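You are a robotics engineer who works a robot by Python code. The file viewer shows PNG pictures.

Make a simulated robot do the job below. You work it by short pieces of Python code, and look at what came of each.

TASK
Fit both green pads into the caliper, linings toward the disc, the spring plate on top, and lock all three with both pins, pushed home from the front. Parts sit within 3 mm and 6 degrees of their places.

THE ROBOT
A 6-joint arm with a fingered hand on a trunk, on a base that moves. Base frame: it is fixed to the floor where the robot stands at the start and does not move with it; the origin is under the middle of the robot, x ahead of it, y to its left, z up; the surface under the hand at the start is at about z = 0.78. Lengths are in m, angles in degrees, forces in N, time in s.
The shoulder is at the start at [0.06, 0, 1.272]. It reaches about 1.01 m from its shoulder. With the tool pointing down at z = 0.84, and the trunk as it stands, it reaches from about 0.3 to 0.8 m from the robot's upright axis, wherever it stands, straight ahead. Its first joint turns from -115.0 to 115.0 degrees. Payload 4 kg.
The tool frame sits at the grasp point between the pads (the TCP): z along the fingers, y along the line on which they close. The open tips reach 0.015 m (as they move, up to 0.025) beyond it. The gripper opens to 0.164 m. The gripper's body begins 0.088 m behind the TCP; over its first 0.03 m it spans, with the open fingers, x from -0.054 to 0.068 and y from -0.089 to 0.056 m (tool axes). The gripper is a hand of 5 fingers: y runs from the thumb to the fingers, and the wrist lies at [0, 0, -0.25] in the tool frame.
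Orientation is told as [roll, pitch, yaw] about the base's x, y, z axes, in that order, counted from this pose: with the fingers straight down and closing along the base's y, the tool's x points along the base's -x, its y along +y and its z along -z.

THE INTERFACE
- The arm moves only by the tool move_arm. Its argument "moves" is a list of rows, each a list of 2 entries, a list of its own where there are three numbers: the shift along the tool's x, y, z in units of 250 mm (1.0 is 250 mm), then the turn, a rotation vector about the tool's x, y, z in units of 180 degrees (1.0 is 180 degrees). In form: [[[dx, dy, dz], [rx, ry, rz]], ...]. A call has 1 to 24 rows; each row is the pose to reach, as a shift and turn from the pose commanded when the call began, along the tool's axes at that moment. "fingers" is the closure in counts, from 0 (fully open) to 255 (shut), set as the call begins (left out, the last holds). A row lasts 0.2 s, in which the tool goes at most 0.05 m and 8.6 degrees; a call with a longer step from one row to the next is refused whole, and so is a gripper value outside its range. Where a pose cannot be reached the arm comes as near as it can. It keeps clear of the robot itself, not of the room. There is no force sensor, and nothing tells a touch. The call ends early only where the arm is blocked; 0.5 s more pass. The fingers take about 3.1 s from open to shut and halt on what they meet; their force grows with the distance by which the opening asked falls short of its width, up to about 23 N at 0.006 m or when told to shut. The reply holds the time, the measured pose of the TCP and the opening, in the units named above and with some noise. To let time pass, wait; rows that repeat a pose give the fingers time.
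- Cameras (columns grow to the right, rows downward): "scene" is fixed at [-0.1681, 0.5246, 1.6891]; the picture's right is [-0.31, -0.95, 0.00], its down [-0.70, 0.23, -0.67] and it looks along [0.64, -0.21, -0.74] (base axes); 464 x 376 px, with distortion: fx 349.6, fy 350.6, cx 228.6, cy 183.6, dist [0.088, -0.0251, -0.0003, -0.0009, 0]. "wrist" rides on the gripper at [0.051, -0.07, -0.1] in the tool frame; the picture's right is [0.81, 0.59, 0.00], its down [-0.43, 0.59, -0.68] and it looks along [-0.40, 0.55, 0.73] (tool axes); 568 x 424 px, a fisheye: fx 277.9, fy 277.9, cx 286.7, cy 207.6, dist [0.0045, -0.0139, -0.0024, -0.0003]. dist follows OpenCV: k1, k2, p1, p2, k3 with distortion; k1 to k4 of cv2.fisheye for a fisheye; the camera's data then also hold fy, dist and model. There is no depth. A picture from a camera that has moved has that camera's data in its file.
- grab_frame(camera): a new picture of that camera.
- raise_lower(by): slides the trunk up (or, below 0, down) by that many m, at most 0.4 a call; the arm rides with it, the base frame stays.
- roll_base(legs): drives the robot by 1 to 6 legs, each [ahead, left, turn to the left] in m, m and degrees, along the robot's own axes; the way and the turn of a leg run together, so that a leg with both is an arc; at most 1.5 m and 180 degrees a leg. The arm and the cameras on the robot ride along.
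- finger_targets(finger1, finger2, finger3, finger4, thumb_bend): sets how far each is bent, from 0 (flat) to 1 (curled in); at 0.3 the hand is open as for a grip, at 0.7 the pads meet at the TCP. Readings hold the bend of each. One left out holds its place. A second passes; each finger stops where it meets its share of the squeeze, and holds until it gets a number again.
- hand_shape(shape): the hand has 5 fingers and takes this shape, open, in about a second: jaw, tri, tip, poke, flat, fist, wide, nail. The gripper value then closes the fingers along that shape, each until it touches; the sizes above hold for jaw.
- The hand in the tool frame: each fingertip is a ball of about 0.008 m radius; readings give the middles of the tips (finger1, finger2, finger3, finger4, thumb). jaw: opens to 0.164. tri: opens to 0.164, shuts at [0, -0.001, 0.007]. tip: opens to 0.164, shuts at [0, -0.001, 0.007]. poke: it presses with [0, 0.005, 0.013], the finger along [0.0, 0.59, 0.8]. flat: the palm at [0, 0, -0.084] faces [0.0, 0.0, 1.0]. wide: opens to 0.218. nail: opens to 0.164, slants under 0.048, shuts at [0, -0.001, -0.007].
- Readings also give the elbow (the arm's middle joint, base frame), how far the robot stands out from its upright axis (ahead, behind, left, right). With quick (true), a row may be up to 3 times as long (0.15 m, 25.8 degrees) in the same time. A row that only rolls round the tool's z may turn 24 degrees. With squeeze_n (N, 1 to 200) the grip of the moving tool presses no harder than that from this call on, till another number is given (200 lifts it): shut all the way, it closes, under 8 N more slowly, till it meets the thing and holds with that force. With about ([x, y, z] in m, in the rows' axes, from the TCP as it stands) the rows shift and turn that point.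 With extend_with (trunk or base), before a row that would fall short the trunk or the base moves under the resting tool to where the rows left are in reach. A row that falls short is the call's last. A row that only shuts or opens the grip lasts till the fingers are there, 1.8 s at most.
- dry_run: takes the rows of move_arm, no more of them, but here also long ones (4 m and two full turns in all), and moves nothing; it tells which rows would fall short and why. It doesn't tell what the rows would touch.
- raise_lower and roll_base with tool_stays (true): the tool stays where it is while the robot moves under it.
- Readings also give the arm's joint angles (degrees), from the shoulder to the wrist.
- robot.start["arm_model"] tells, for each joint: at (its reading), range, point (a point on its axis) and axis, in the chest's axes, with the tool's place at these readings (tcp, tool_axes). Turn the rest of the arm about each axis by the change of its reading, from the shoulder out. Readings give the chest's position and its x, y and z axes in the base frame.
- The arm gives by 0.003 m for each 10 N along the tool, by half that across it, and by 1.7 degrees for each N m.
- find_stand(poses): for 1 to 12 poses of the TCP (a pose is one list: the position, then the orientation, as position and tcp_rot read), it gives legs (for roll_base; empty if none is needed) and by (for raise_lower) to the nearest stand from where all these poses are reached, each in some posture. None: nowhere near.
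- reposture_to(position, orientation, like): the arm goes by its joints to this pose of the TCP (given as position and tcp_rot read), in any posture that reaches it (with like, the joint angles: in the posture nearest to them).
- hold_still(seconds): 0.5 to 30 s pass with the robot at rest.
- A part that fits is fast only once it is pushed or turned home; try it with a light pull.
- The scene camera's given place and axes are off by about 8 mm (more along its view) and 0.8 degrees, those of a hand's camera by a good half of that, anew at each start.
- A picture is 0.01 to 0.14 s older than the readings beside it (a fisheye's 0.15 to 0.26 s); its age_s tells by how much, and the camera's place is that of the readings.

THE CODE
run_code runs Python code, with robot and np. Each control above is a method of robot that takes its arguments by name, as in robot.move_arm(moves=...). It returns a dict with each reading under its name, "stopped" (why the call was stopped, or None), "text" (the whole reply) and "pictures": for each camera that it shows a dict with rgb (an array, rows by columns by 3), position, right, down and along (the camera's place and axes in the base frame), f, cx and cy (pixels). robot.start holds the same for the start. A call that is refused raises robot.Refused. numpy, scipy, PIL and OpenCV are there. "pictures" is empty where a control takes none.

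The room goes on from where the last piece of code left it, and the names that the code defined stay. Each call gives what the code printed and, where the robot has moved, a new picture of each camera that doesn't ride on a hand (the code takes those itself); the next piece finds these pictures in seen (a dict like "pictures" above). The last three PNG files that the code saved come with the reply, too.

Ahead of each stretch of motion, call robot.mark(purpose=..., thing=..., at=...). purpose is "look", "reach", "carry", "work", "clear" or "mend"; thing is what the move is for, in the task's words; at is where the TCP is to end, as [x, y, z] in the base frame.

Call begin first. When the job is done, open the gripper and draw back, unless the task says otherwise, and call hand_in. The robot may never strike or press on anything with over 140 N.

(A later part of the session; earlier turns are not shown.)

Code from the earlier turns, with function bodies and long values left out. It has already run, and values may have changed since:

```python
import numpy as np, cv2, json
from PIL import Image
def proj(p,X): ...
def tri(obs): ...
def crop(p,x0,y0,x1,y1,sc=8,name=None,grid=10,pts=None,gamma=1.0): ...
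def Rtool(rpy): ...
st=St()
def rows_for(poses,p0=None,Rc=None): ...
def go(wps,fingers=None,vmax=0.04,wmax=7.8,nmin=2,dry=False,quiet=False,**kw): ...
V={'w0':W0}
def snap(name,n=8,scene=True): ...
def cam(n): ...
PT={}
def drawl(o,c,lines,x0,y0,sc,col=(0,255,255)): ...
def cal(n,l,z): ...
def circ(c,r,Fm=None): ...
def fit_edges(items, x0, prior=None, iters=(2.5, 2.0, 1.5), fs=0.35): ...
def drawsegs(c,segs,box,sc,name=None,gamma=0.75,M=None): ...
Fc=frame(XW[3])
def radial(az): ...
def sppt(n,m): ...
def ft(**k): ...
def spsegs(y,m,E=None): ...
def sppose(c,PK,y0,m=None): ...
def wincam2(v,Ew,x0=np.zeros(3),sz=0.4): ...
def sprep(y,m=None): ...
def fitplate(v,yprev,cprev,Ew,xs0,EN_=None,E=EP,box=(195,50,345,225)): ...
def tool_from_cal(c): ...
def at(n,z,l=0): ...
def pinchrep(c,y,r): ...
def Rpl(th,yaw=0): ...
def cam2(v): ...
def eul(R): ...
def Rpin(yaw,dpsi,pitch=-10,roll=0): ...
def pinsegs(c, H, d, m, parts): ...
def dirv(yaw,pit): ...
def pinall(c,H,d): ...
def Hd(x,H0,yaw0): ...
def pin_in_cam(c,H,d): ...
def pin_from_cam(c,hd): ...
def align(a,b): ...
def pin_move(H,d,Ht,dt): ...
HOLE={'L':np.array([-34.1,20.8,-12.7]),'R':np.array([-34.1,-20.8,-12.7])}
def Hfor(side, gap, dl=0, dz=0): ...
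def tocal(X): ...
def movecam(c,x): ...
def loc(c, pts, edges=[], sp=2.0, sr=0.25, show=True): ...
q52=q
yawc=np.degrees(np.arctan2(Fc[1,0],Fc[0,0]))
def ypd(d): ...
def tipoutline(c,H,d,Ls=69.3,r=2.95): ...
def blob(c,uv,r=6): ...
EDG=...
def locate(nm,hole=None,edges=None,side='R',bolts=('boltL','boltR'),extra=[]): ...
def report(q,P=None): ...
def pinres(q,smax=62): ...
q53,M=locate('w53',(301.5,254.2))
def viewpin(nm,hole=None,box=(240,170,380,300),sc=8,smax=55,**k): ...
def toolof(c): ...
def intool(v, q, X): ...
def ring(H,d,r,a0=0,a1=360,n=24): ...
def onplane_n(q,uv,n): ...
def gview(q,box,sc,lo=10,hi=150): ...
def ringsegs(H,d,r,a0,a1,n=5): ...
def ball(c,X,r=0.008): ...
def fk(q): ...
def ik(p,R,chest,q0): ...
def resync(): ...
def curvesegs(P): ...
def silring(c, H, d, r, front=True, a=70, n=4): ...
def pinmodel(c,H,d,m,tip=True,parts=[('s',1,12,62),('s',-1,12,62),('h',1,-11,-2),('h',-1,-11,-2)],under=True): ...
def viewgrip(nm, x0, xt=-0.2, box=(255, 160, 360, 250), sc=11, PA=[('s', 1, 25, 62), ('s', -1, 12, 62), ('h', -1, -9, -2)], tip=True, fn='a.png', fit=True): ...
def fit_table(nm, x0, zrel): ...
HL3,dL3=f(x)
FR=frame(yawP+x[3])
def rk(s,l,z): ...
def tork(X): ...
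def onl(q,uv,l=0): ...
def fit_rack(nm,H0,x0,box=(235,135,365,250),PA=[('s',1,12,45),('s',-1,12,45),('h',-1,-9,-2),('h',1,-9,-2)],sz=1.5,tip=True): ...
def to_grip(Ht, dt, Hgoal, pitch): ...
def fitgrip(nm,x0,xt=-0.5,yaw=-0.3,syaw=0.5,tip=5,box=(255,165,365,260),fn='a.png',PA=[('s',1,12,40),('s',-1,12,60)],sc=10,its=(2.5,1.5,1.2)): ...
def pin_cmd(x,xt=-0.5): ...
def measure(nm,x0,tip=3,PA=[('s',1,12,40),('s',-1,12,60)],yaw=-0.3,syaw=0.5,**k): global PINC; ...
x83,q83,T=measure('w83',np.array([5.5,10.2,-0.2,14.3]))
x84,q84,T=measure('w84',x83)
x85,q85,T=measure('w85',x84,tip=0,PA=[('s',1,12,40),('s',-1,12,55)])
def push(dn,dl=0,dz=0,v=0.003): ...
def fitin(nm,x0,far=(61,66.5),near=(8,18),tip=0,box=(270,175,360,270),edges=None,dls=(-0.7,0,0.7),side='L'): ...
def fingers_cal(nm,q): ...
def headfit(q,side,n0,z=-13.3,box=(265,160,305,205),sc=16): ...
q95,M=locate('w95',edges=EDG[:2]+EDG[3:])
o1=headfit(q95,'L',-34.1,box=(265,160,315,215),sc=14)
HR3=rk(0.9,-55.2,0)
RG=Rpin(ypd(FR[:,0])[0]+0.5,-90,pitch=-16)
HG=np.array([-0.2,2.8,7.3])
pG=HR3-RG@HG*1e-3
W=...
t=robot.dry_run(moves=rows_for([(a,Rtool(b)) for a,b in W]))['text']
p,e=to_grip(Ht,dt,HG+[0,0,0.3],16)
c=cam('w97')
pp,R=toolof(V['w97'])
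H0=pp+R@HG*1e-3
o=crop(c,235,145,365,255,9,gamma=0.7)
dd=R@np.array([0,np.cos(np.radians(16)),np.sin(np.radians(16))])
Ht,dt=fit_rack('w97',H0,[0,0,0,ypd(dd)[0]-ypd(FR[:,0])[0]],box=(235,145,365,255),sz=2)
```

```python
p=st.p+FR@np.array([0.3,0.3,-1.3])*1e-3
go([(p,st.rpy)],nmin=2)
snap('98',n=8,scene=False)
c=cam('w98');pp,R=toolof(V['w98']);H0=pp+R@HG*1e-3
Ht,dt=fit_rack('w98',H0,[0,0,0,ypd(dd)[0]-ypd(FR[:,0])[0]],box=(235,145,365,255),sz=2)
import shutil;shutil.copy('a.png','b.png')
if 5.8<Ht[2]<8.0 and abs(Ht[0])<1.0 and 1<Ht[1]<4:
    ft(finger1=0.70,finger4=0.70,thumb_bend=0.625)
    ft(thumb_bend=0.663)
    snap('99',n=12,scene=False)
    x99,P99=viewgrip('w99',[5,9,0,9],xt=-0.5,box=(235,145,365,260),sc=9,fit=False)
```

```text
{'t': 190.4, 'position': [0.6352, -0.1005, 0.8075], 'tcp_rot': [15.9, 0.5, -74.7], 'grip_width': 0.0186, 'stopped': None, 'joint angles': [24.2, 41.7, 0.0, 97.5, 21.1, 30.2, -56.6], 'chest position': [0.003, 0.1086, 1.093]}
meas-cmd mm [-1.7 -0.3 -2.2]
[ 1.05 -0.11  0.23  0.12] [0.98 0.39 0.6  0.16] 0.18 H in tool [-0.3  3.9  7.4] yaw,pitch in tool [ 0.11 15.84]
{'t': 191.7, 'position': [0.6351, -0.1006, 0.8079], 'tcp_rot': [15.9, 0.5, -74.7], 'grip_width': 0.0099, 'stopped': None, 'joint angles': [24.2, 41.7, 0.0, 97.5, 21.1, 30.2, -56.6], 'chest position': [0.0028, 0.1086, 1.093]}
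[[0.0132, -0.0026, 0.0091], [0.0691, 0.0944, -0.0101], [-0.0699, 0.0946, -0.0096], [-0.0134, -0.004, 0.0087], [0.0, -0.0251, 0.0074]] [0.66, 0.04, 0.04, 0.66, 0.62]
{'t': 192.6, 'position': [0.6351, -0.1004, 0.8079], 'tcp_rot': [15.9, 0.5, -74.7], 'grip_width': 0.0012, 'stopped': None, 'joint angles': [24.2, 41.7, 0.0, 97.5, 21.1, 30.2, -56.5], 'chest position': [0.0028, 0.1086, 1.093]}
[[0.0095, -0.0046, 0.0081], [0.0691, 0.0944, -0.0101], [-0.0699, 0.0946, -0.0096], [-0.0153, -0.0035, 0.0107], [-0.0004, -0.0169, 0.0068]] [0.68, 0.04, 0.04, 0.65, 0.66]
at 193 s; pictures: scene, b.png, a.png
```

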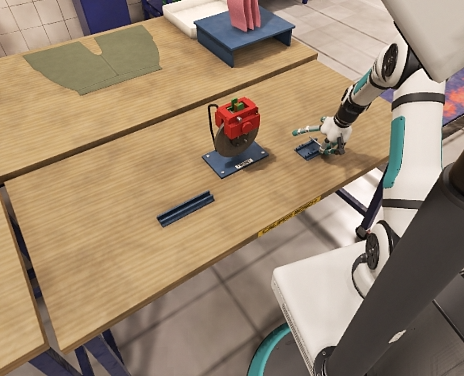

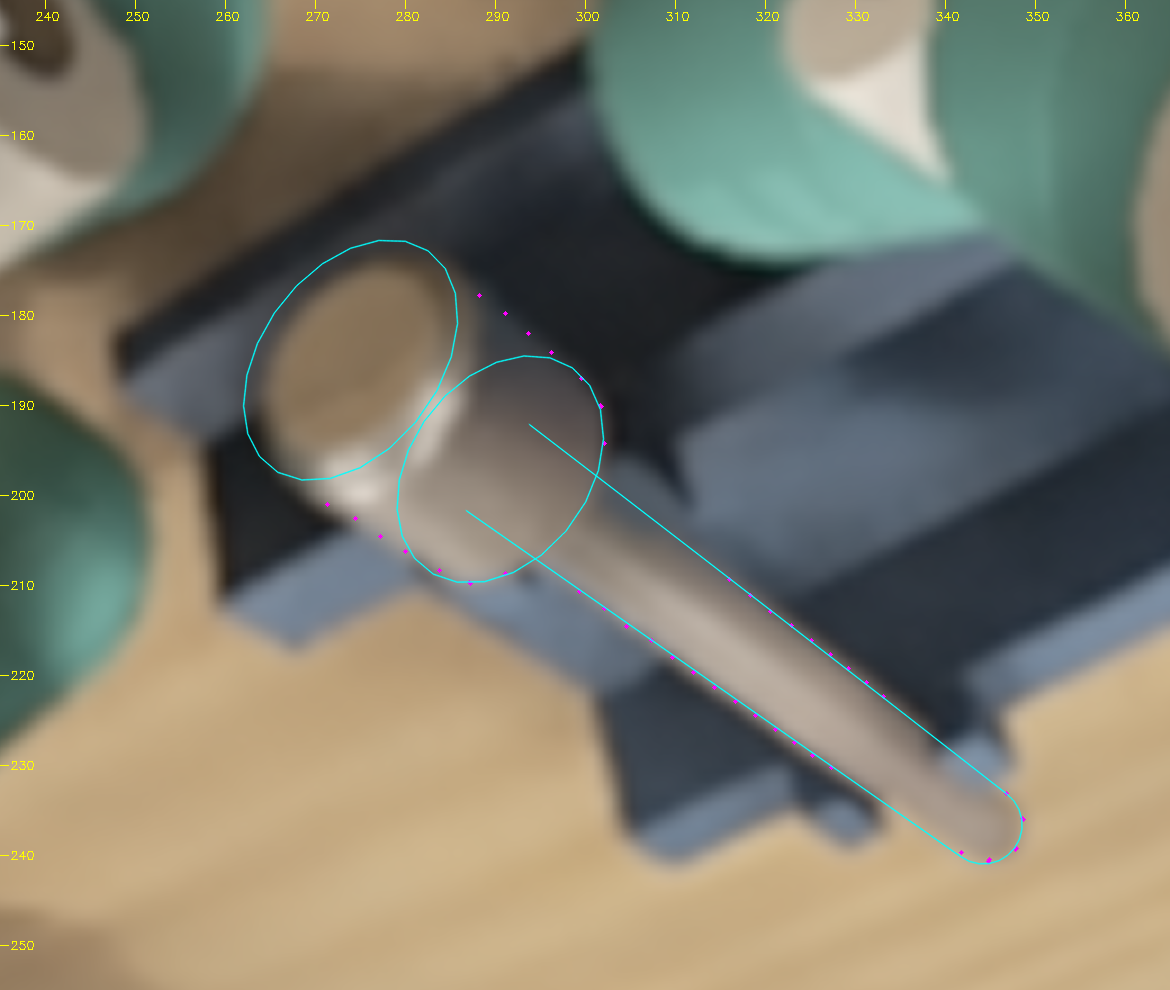

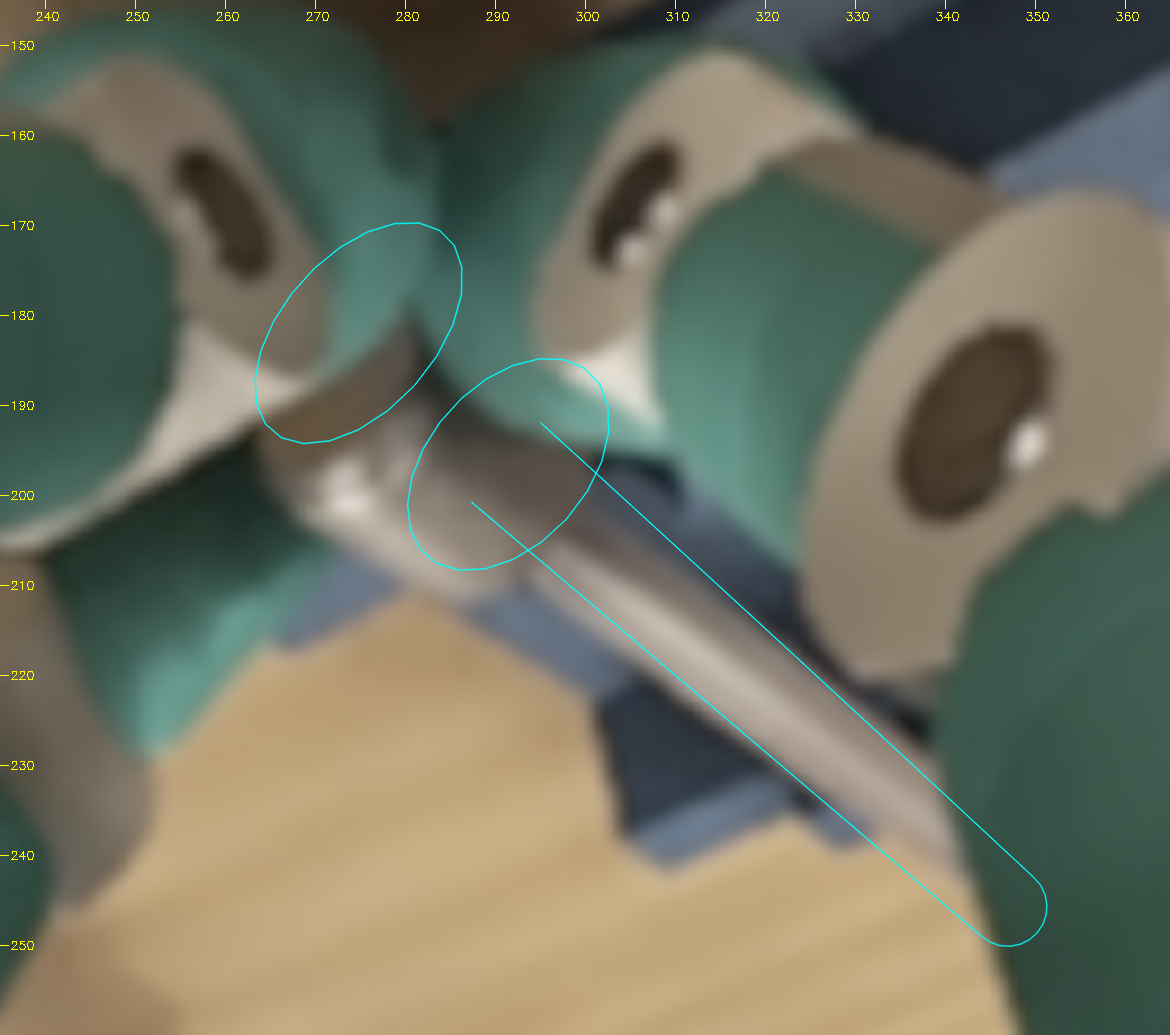

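```python
robot.mark(purpose='carry',thing='pin',at=[float(a) for a in cal(-118,-20.8,-3)])
p=st.p+FR@np.array([-6,4,45])*1e-3
go([(st.p+FR@np.array([-1,0,12])*1e-3,st.rpy),(p,st.rpy)],vmax=0.014);print(st.r['fingertips'],st.r['bend'])
snap('100',n=16,scene=True)
x100,P100=viewgrip('w100',[5,9,0,14],xt=-2.3,box=(235,145,365,260),sc=9,fit=False)
Image.fromarray(np.hstack([crop(cam(nm),240,150,330,240,7,gamma=0.7) for nm in ('w82','w100')])).save('b.png')
```

```text
{'t': 194.0, 'position': [0.6287, -0.0988, 0.8522], 'tcp_rot': [15.9, 0.5, -74.7], 'grip_width': 0.0008, 'stopped': None, 'joint angles': [24.3, 35.9, 0.0, 99.6, 19.1, 33.7, -54.2], 'chest position': [0.0028, 0.1086, 1.093]}
meas-cmd mm [-1.3 -0.9 -2.5]
[[0.0095, -0.0046, 0.0081], [0.0691, 0.0944, -0.0101], [-0.0699, 0.0946, -0.0096], [-0.0153, -0.0035, 0.0107], [-0.0004, -0.0169, 0.0068]] [0.68, 0.04, 0.04, 0.64, 0.66]
at 194 s; pictures: scene, a.png, b.png
```

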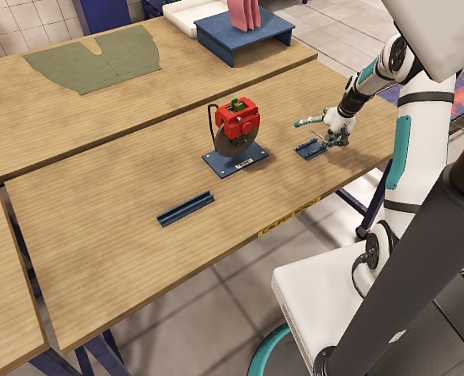

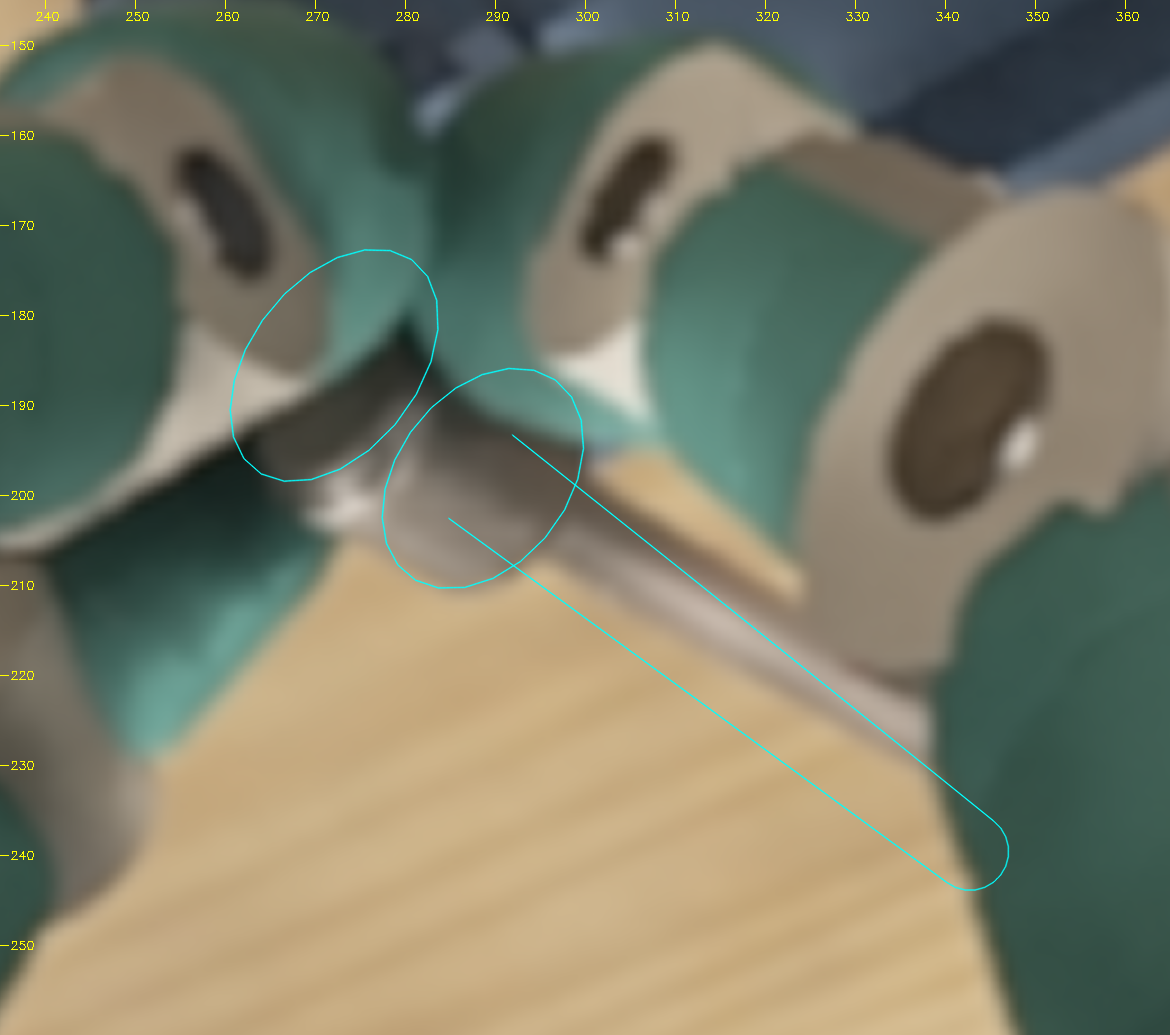

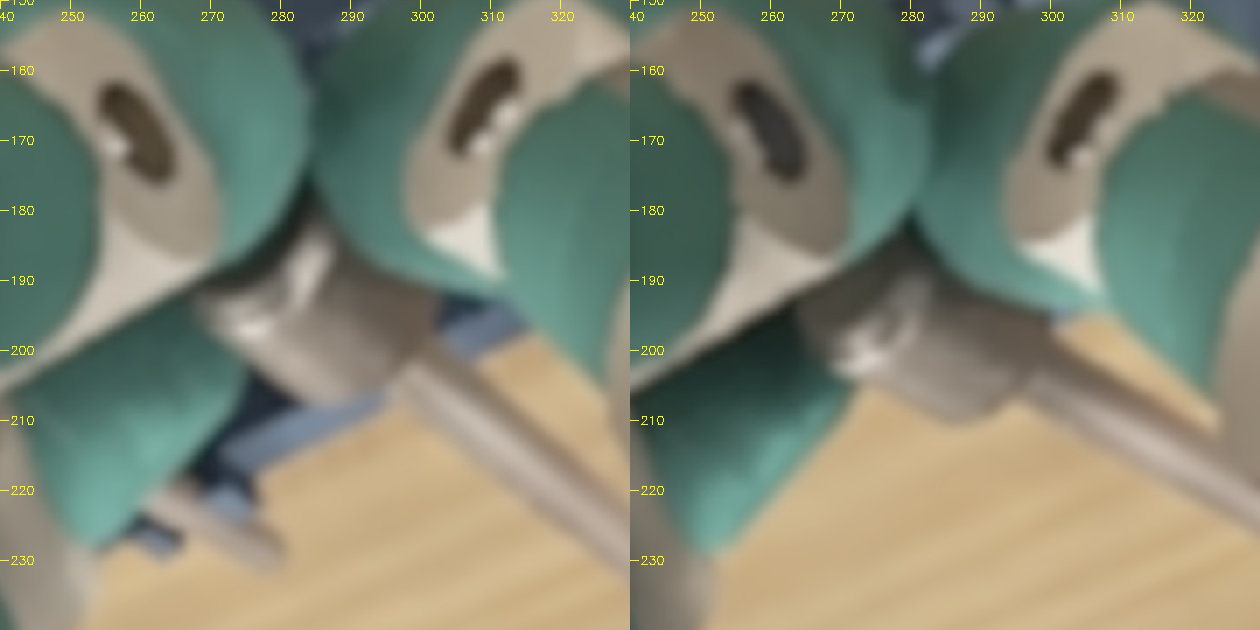

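```python
PAs=[('s',1,12,30),('s',-1,12,50)]
for xt in (-1.5,-2.2,-2.9):
    x,P=fitgrip('w99',np.array([4.2-(xt+1.5)*2,7.8-(xt+1.5)*2.3,1,14]),xt=xt,yaw=0.8,syaw=0.1,tip=0,PA=PAs,fn='b.png')
for yw_ in (0,1.5,3):
    x,P=fitgrip('w100',np.array([6.5,11,yw_,23-yw_*1.5]),xt=-2.9,yaw=yw_,syaw=0.05,tip=0,PA=PAs,fn='b.png')
    if yw_==1.5:x100,P100=x,P
    H,d=pin_from_cam(cam('w100'),P);print(yw_,'scene px: s=20',proj(cam('s100'),[H+d*0.02]).round(2),'apex',proj(cam('s100'),[H+d*0.07]).round(2))
x82b,P82=fitgrip('w82',np.array([5.3,10.2,-0.2,13.6]),xt=-1.0,yaw=-0.2,syaw=0.1,tip=3,fn='c.png')
ims=[]
for nm,P in (('82',P82),('100',P100)):
    H,d=pin_from_cam(cam('w'+nm),P);cs=cam('s'+nm);u=proj(cs,[H+d*0.045])[0];x0,y0_=int(u[0])-12,int(u[1])-12
    o=crop(cs,x0,y0_,x0+24,y0_+24,25,grid=2,gamma=0.8);drawl(o,cs,[tipoutline(cs,H,d,70,3)],x0,y0_,25);ims.append(o)
Image.fromarray(np.hstack(ims)).save('a.png')
x,P=fitgrip('w100',x100,xt=-2.9,yaw=1.5,syaw=0.05,tip=0,PA=PAs,fn='b.png')
```

```text
pin in tool: y,z,yaw,pitch [ 4.08  7.    0.8  13.53] [0.8 0.5 0.1 0.7] 0.15
pin in tool: y,z,yaw,pitch [ 5.07  8.45  0.8  13.23] [0.9  0.53 0.1  0.69] 0.2
pin in tool: y,z,yaw,pitch [ 6.91 10.14  0.8  13.1 ] [0.81 0.55 0.1  0.74] 0.25
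pin in tool: y,z,yaw,pitch [ 7.   11.32  0.   22.16] [1.09 0.7  0.05 0.57] 0.14
0 scene px: s=20 [[320.51 136.59]] apex [[310.76 130.61]]
pin in tool: y,z,yaw,pitch [ 6.94 11.15  1.5  20.62] [0.95 0.65 0.05 0.56] 0.11
1.5 scene px: s=20 [[320.45 136.5 ]] apex [[310.49 130.34]]
pin in tool: y,z,yaw,pitch [ 6.34 10.66  3.   19.18] [0.69 0.51 0.05 0.5 ] 0.11
3 scene px: s=20 [[320.53 136.48]] apex [[310.35 130.16]]
pin in tool: y,z,yaw,pitch [ 4.27  9.73 -0.21 13.09] [0.47 0.24 0.1  0.34] 0.08
pin in tool: y,z,yaw,pitch [ 6.23 10.66  1.5  20.96] [0.74 0.54 0.05 0.52] 0.15
at 194 s; pictures: c.png, a.png, b.png
```

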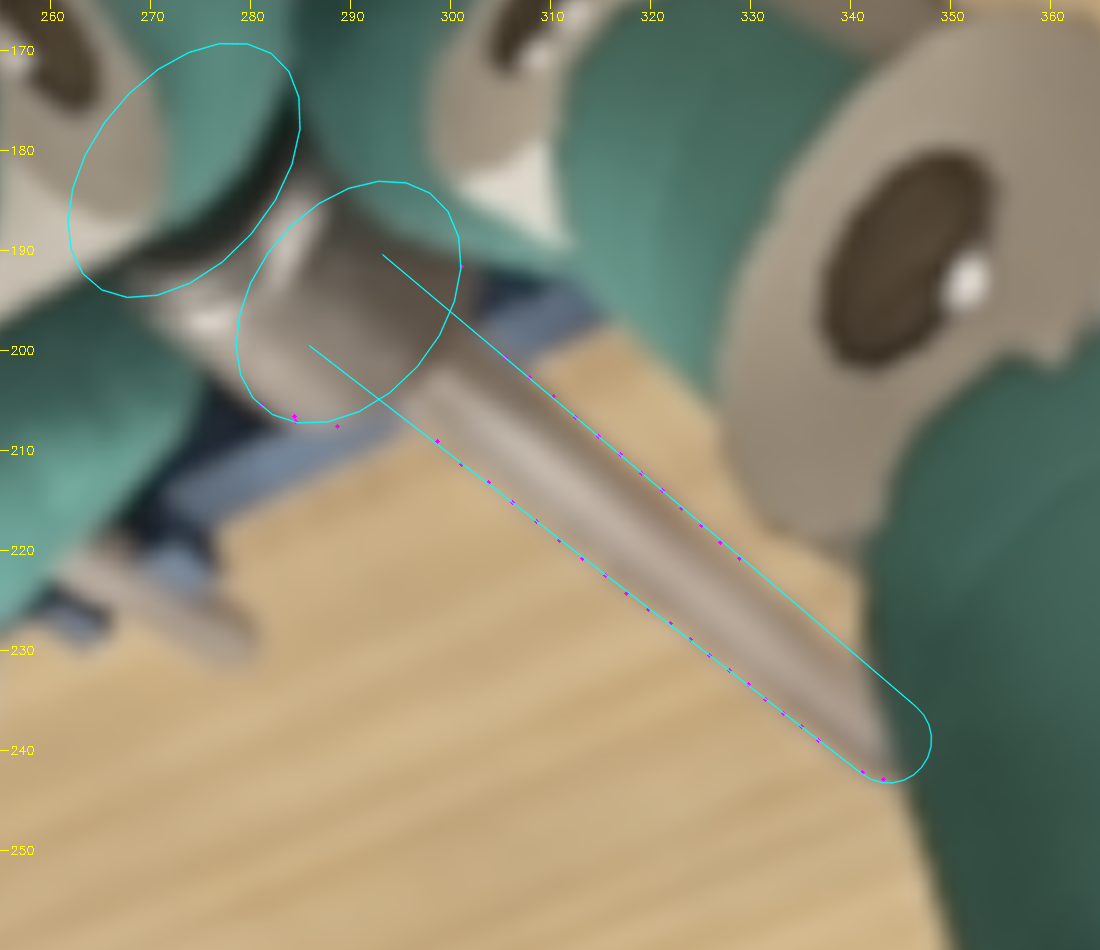

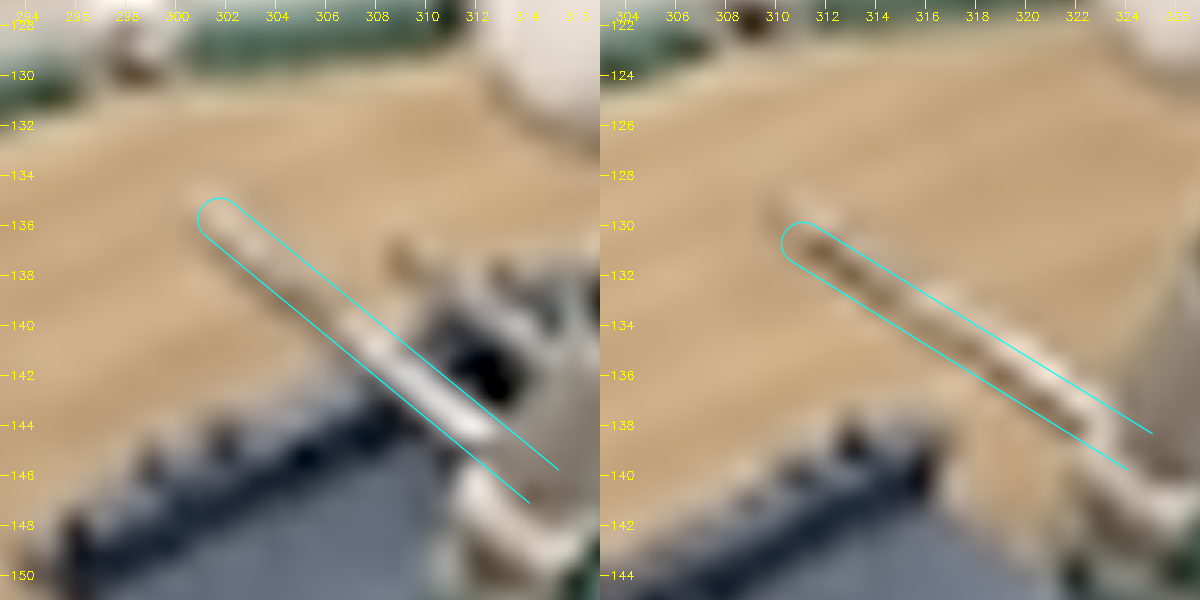

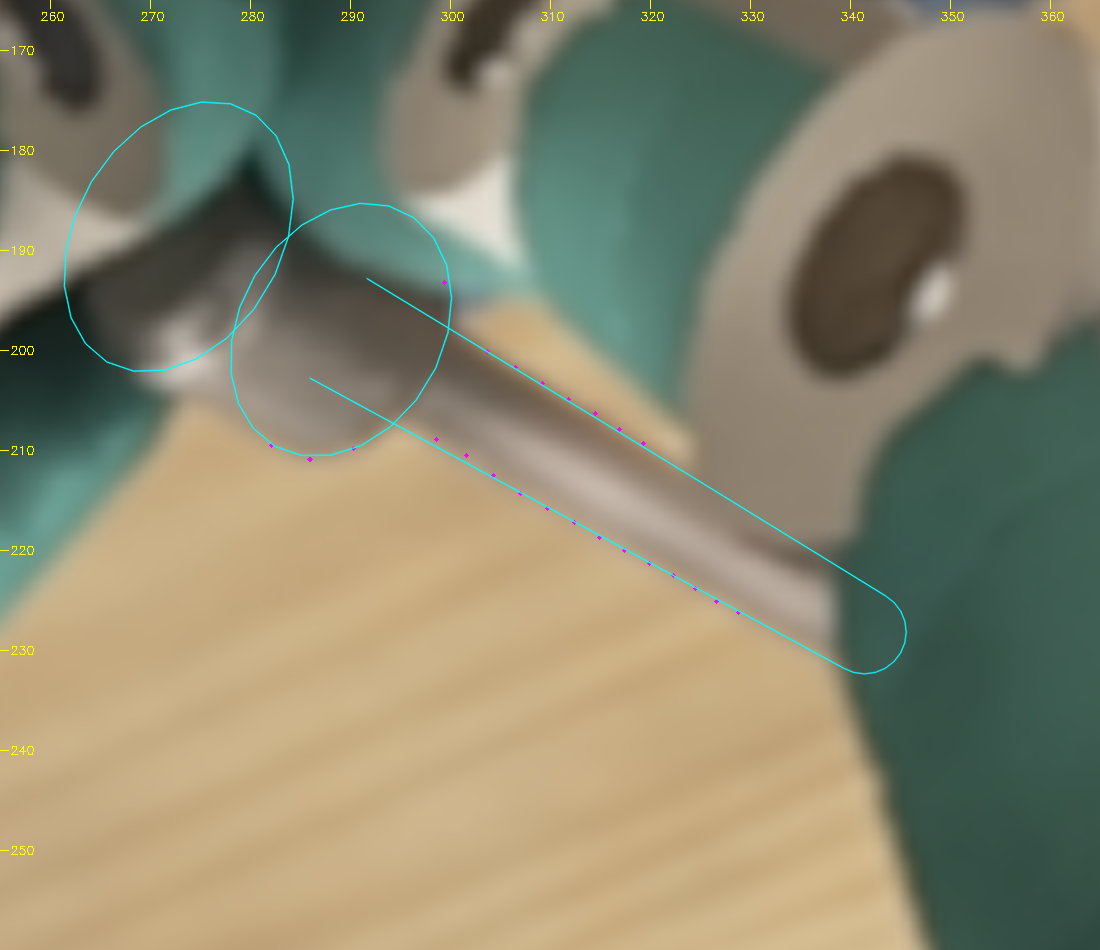

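```python
XT=-2.5
x100,PINC=fitgrip('w100',np.array([5.7,9.9,1.5,21]),xt=XT,yaw=1.5,syaw=0.05,tip=0,PA=PAs,fn='b.png')
Hh,dh=pin_cmd(x100,XT)
pT,eT=pin_move(Hh,dh,Hfor('R',10,0,3.0),dirv(yawc,1.0));print(pT,eT)
W=[([0.605,-0.06,0.95],eT),(pT+Fc@np.array([-32,-70,12])*1e-3,eT),(pT+Fc@np.array([-18,-8,5])*1e-3,eT),(pT,eT)]
t=robot.dry_run(moves=rows_for([(a,Rtool(b)) for a,b in W]))['text'];print(t)
if t.startswith('every'):
    robot.mark(purpose='carry',thing='pin',at=[float(a) for a in pT])
    go(W,vmax=0.03);print(st.r['fingertips'])
    snap('101',n=16)
    c=cam2('w101');H,d=pin_from_cam(c,PINC)
    o=drawsegs(c,EDG,(240,170,380,300),8);drawl(o,c,[circ(cal(*HOLE['R']),0.004),tipoutline(c,H,d,70,3),ring(H,d,7)],240,170,8);Image.fromarray(o).save('a.png')
    crop(c,0,0,568,424,2,'b.png',grid=40)
    crop(cam('s101'),232,100,272,135,25,'c.png',grid=2,gamma=0.7)
```

```text
pin in tool: y,z,yaw,pitch [ 5.55  9.82  1.5  20.95] [0.74 0.53 0.05 0.49] 0.11
[0.59949301 0.15852897 1.0035495 ] [ 21.95269961   0.09432559 -76.24893632]
every row is in reach
fingertips at the last pose, as now bent (base frame): [[0.596, 0.167, 0.995], [0.664, 0.243, 1.049], [0.697, 0.109, 1.048], [0.604, 0.143, 0.992], [0.586, 0.154, 0.991]]
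{'t': 197.6, 'position': [0.5991, 0.1574, 1.0023], 'tcp_rot': [22.0, 0.6, -76.3], 'grip_width': 0.0009, 'stopped': None, 'joint angles': [-2.9, 9.1, 0.0, 115.6, 8.2, 33.9, -16.6], 'chest position': [0.0009, 0.1094, 1.0921]}
meas-cmd mm [-0.4 -1.1 -1.2]
[[0.0095, -0.0046, 0.0081], [0.0691, 0.0944, -0.0101], [-0.0699, 0.0946, -0.0096], [-0.0153, -0.0035, 0.0107], [-0.0004, -0.0169, 0.0068]]
at 198 s; pictures: scene, a.png, b.png, c.png
```

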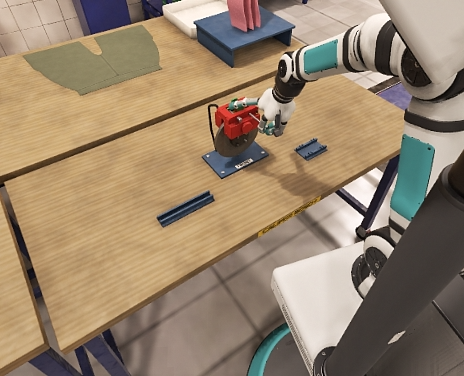

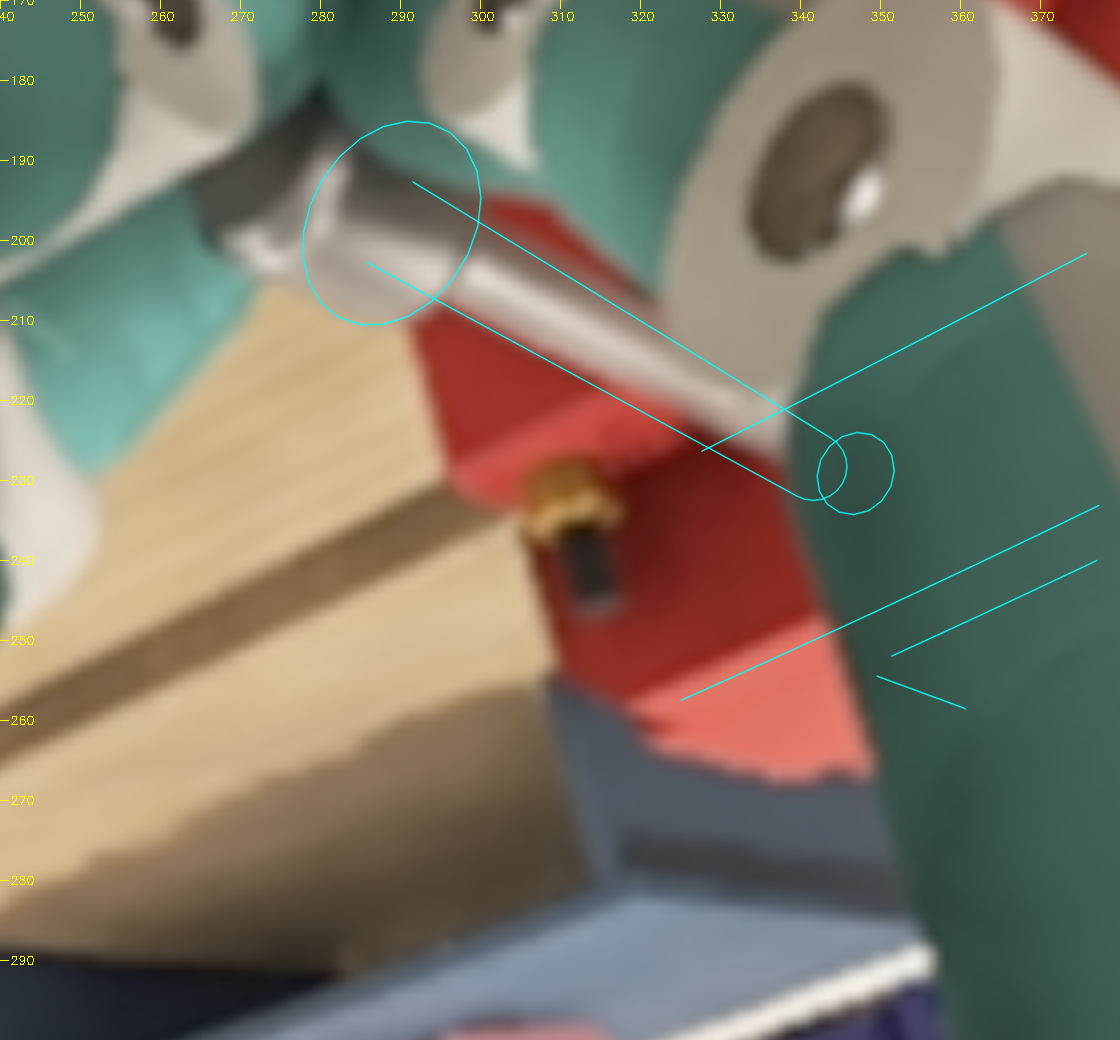

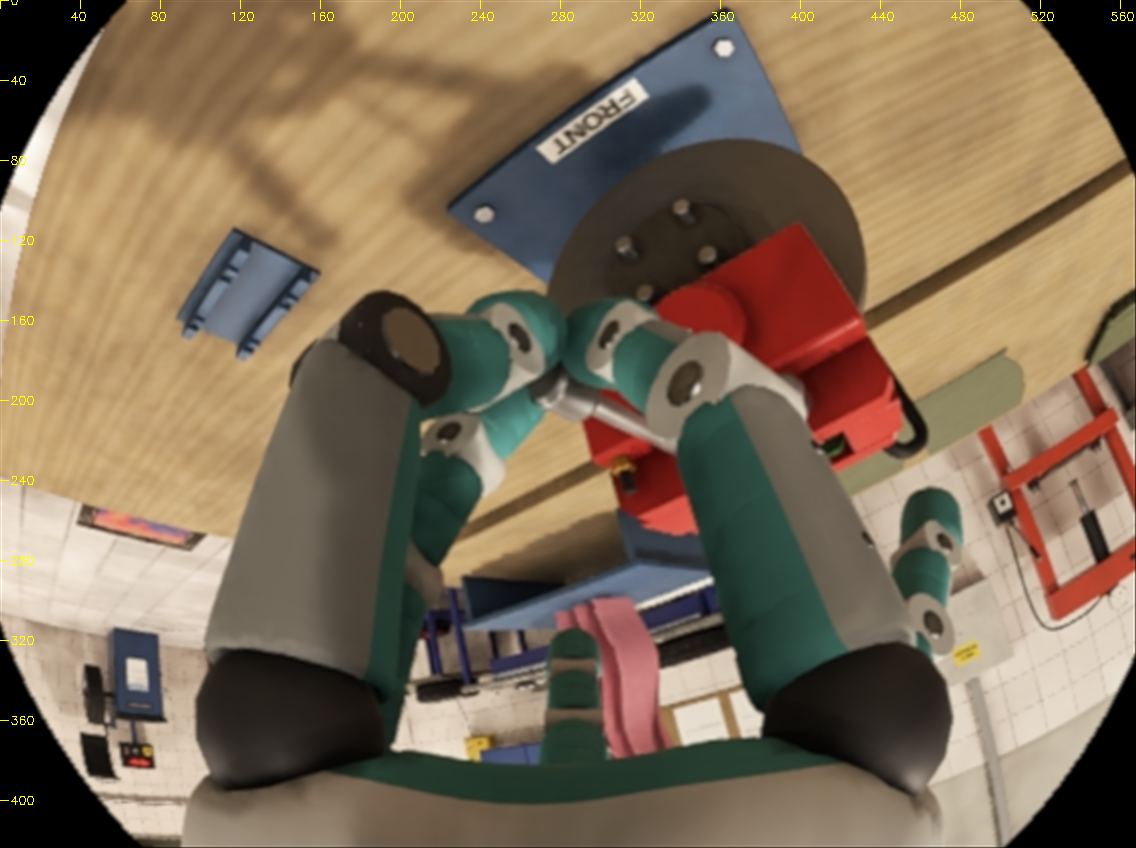

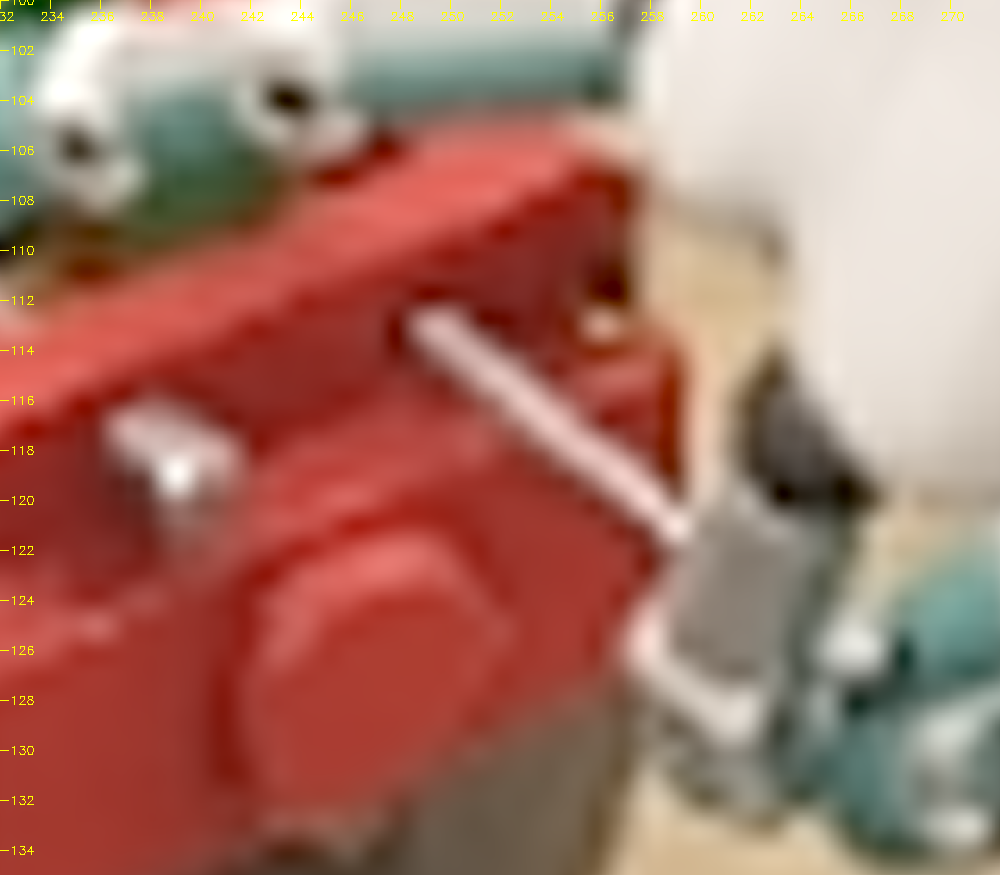

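```python
# right-end edges of the caliper, measured in views that also showed the right hole
cand={'faceR':lambda x:[(cal(-34.1,x[0],-19),cal(-34.1,x[1],-9),0,1)],
      'chamR':lambda x:[(cal(-34.1,-56,x[0]),cal(-34.1,-51,x[1]),0,1)],
      'lowR':lambda x:[(cal(-45,x[0],-45),cal(-45,x[1],-30),0,1)]}
def oncal(q,uv,n): return tocal(onplane_n(q,uv,n)).round(1)
print([oncal(q84,uv,-34.1) for uv in [(263.2,270),(265.5,284),(276,289.5)]],[oncal(q84,uv,-45) for uv in [(252,243),(253.5,256)]])
c=cam2('w101')
print([oncal(c,uv,-34.1) for uv in [(305.5,238),(309.3,254),(318.5,258.5)]],[oncal(c,uv,-45) for uv in [(292,212),(295.5,228)]])
ims=[crop(q84,245,235,295,295,11,gamma=0.7,grid=5),crop(c,285,205,335,265,11,gamma=0.7,grid=5)]
Image.fromarray(np.hstack(ims)).save('a.png')
ims=[]
for nm,b in (('s83',(232,110)),('s84',(232,110)),('s101',(243,106))):
    cc=dict(cam(nm));g=cc['rgb'][...,1];cc['rgb']=np.repeat(((g-10)/(200-10)*255)[...,None],3,2);ims.append(crop(cc,b[0],b[1],b[0]+18,b[1]+18,24,grid=2))
Image.fromarray(np.hstack(ims)).save('b.png')
Image.fromarray(np.hstack([crop(cam(nm),255,175,345,240,7,gamma=0.7) for nm in ('w100','w101')])).save('c.png')
for nm,T in (('s83',(-47.4,21.1,-10.4)),('s84',(-41.3,21,-11.2)),('s101',(-47,-20.8,-9.7))): print(nm,proj(cam(nm),[cal(*T)]).round(2))
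```

```text
[array([-34.1, -56.8, -17.2]), array([-34.1, -56.3,  -4.3]), array([-34.1, -46.7,   3.6])] [array([-45. , -57.1, -39.8]), array([-45. , -57. , -27.2])]
[array([-34.1, -56.6, -21.5]), array([-34.1, -57.2,  -7.4]), array([-34.1, -50.6,  -0.8])] [array([-45. , -56.5, -43. ]), array([-45. , -57.3, -28.4])]
s83 [[240.09 119.39]]
s84 [[239.  118.6]]
s101 [[250.85 114.42]]
at 198 s; pictures: a.png, b.png, c.png
```

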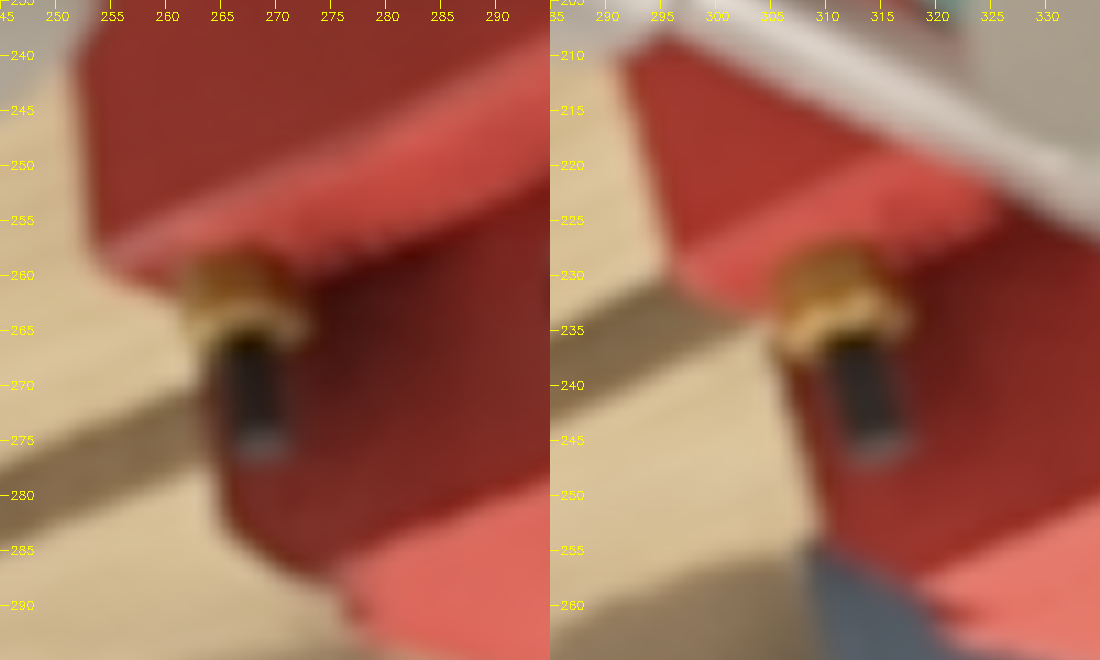

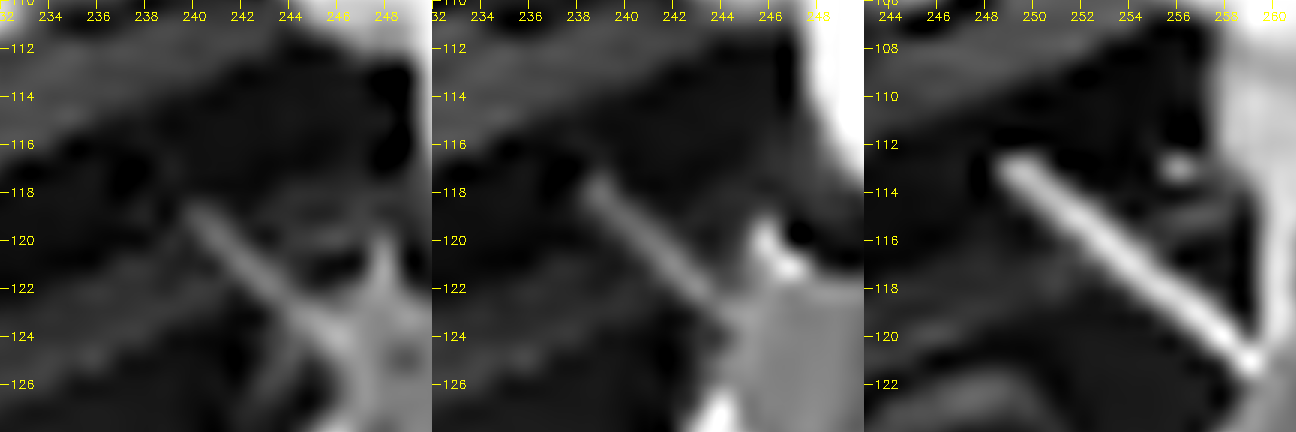

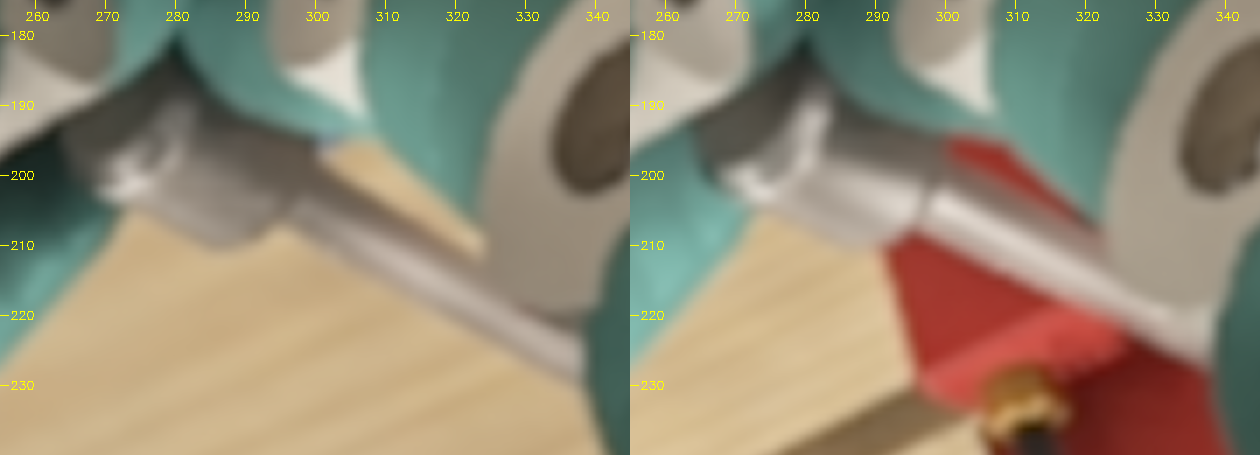

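```python
qs=[q52,q53,q83,q84,q85]
def calib(fn,x0):
    x,sd,e,M=fit_edges([(q,fn) for q in qs],x0,iters=(2.5,1.5,1.2));print(x.round(2),round(e,2));return fn(x)
E_face=calib(lambda x:[(cal(-34.1,x[0],-15),cal(-34.1,x[0],-7),0,1)],[-56.6])
E_low=calib(lambda x:[(cal(-45,x[0],-38),cal(-45,x[0],-29),0,1)],[-57])
E_top=calib(lambda x:[(cal(-34.1,-46,x[0]),cal(-34.1,-34,x[0]),0,1)],[0.7])
E_step=calib(lambda x:[(cal(-34.1,-43,x[0]),cal(-34.1,-38,x[0]),0,1)],[-22])
E_stepF=calib(lambda x:[(cal(-45,-54,x[0]),cal(-45,-42,x[0]),0,1)],[-25.7])
EDR=E_face+E_low+E_top+E_step+E_stepF
# nipple top: triangulate
nip={}
for nm,q in (('w52',q52),('w84',q84),('w101',cam2('w101'))):
    pass
def locR(nm,edges=None):
    c=cam2(nm);c['position']=c['position']+Fc@np.array([-0.7,-0.5,2.2])*1e-3
    pts=[(PT[k],blob(c,proj(c,np.array([PT[k]]))[0]),0.4) for k in('boltL','boltR')]
    return loc(c,pts,EDR if edges is None else edges)
q101,M=locR('w101')
print('nipple',tocal(tri([(q84,(268.6,275.6)),(q101,(314.6,245.2))])[0] if False else onplane_n(q84,(268.6,275.6),-40)).round(1),tocal(onplane_n(q101,(314.6,245.2),-40)).round(1))
PAr=[('s',1,12,28),('s',-1,10,50)]
for yw_ in (0,1.5,3,4.5,6):
    x,P=fitgrip('w101',np.array([5.6,9.8,yw_,25-yw_*1.0]),xt=XT,yaw=yw_,syaw=0.05,tip=0,PA=PAr,fn='b.png')
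    H,d=pin_from_cam(q101,P);print(yw_,'head',tocal(H).round(1),'tip',tocal(H+d*0.067).round(1),'scene',proj(cam('s101'),[H+d*0.067]).round(2))
    if yw_==3:P3=P
H,d=pin_from_cam(q101,P3)
o=drawsegs(q101,EDR,(260,175,370,275),10,M=M);drawl(o,q101,[circ(cal(*HOLE['R']),0.004),tipoutline(q101,H,d,70,3),ring(H,d,7),ring(H-d*0.014,d,7)],260,175,10);Image.fromarray(o).save('a.png')
```

```text
[-56.73] 0.1
[-57.54] 0.1
[0.78] 0.06
[-22.03] 0.08
[-25.75] 0.08
loc [ 0.87 -0.12 -0.86 -0.21 -0.05  0.17] sd [0.97 0.99 0.5  0.13 0.18 0.2 ] [array([-0.1,  0. ]), array([0.2, 0.1])]
nipple [-40.  -47.9  -7.5] [-40.  -48.   -8.1]
pin in tool: y,z,yaw,pitch [ 4.84  9.38  0.   25.9 ] [0.83 0.68 0.05 0.57] 0.22
0 head [-115.   -20.6   -9. ] tip [-48.2 -22.1 -13.7] scene [[251.38 115.51]]
pin in tool: y,z,yaw,pitch [ 5.2   9.63  1.5  24.22] [0.81 0.66 0.05 0.54] 0.22
1.5 head [-114.6  -20.7   -9.1] tip [-47.7 -20.6 -11.8] scene [[250.9  115.11]]
pin in tool: y,z,yaw,pitch [ 5.56  9.84  3.   22.5 ] [0.48 0.39 0.05 0.44] 0.19
3 head [-114.2  -20.7   -9.1] tip [-47.2 -19.   -9.9] scene [[250.42 114.72]]
pin in tool: y,z,yaw,pitch [ 5.82  9.97  4.5  20.72] [0.47 0.39 0.05 0.43] 0.17
4.5 head [-113.9  -20.7   -9.2] tip [-47.  -17.3  -7.9] scene [[249.98 114.34]]
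pin in tool: y,z,yaw,pitch [ 6.08 10.12  6.   18.96] [0.46 0.38 0.05 0.42] 0.14
6 head [-113.6  -20.7   -9.2] tip [-46.9 -15.6  -5.9] scene [[249.54 113.99]]
at 198 s; pictures: b.png, a.png
```

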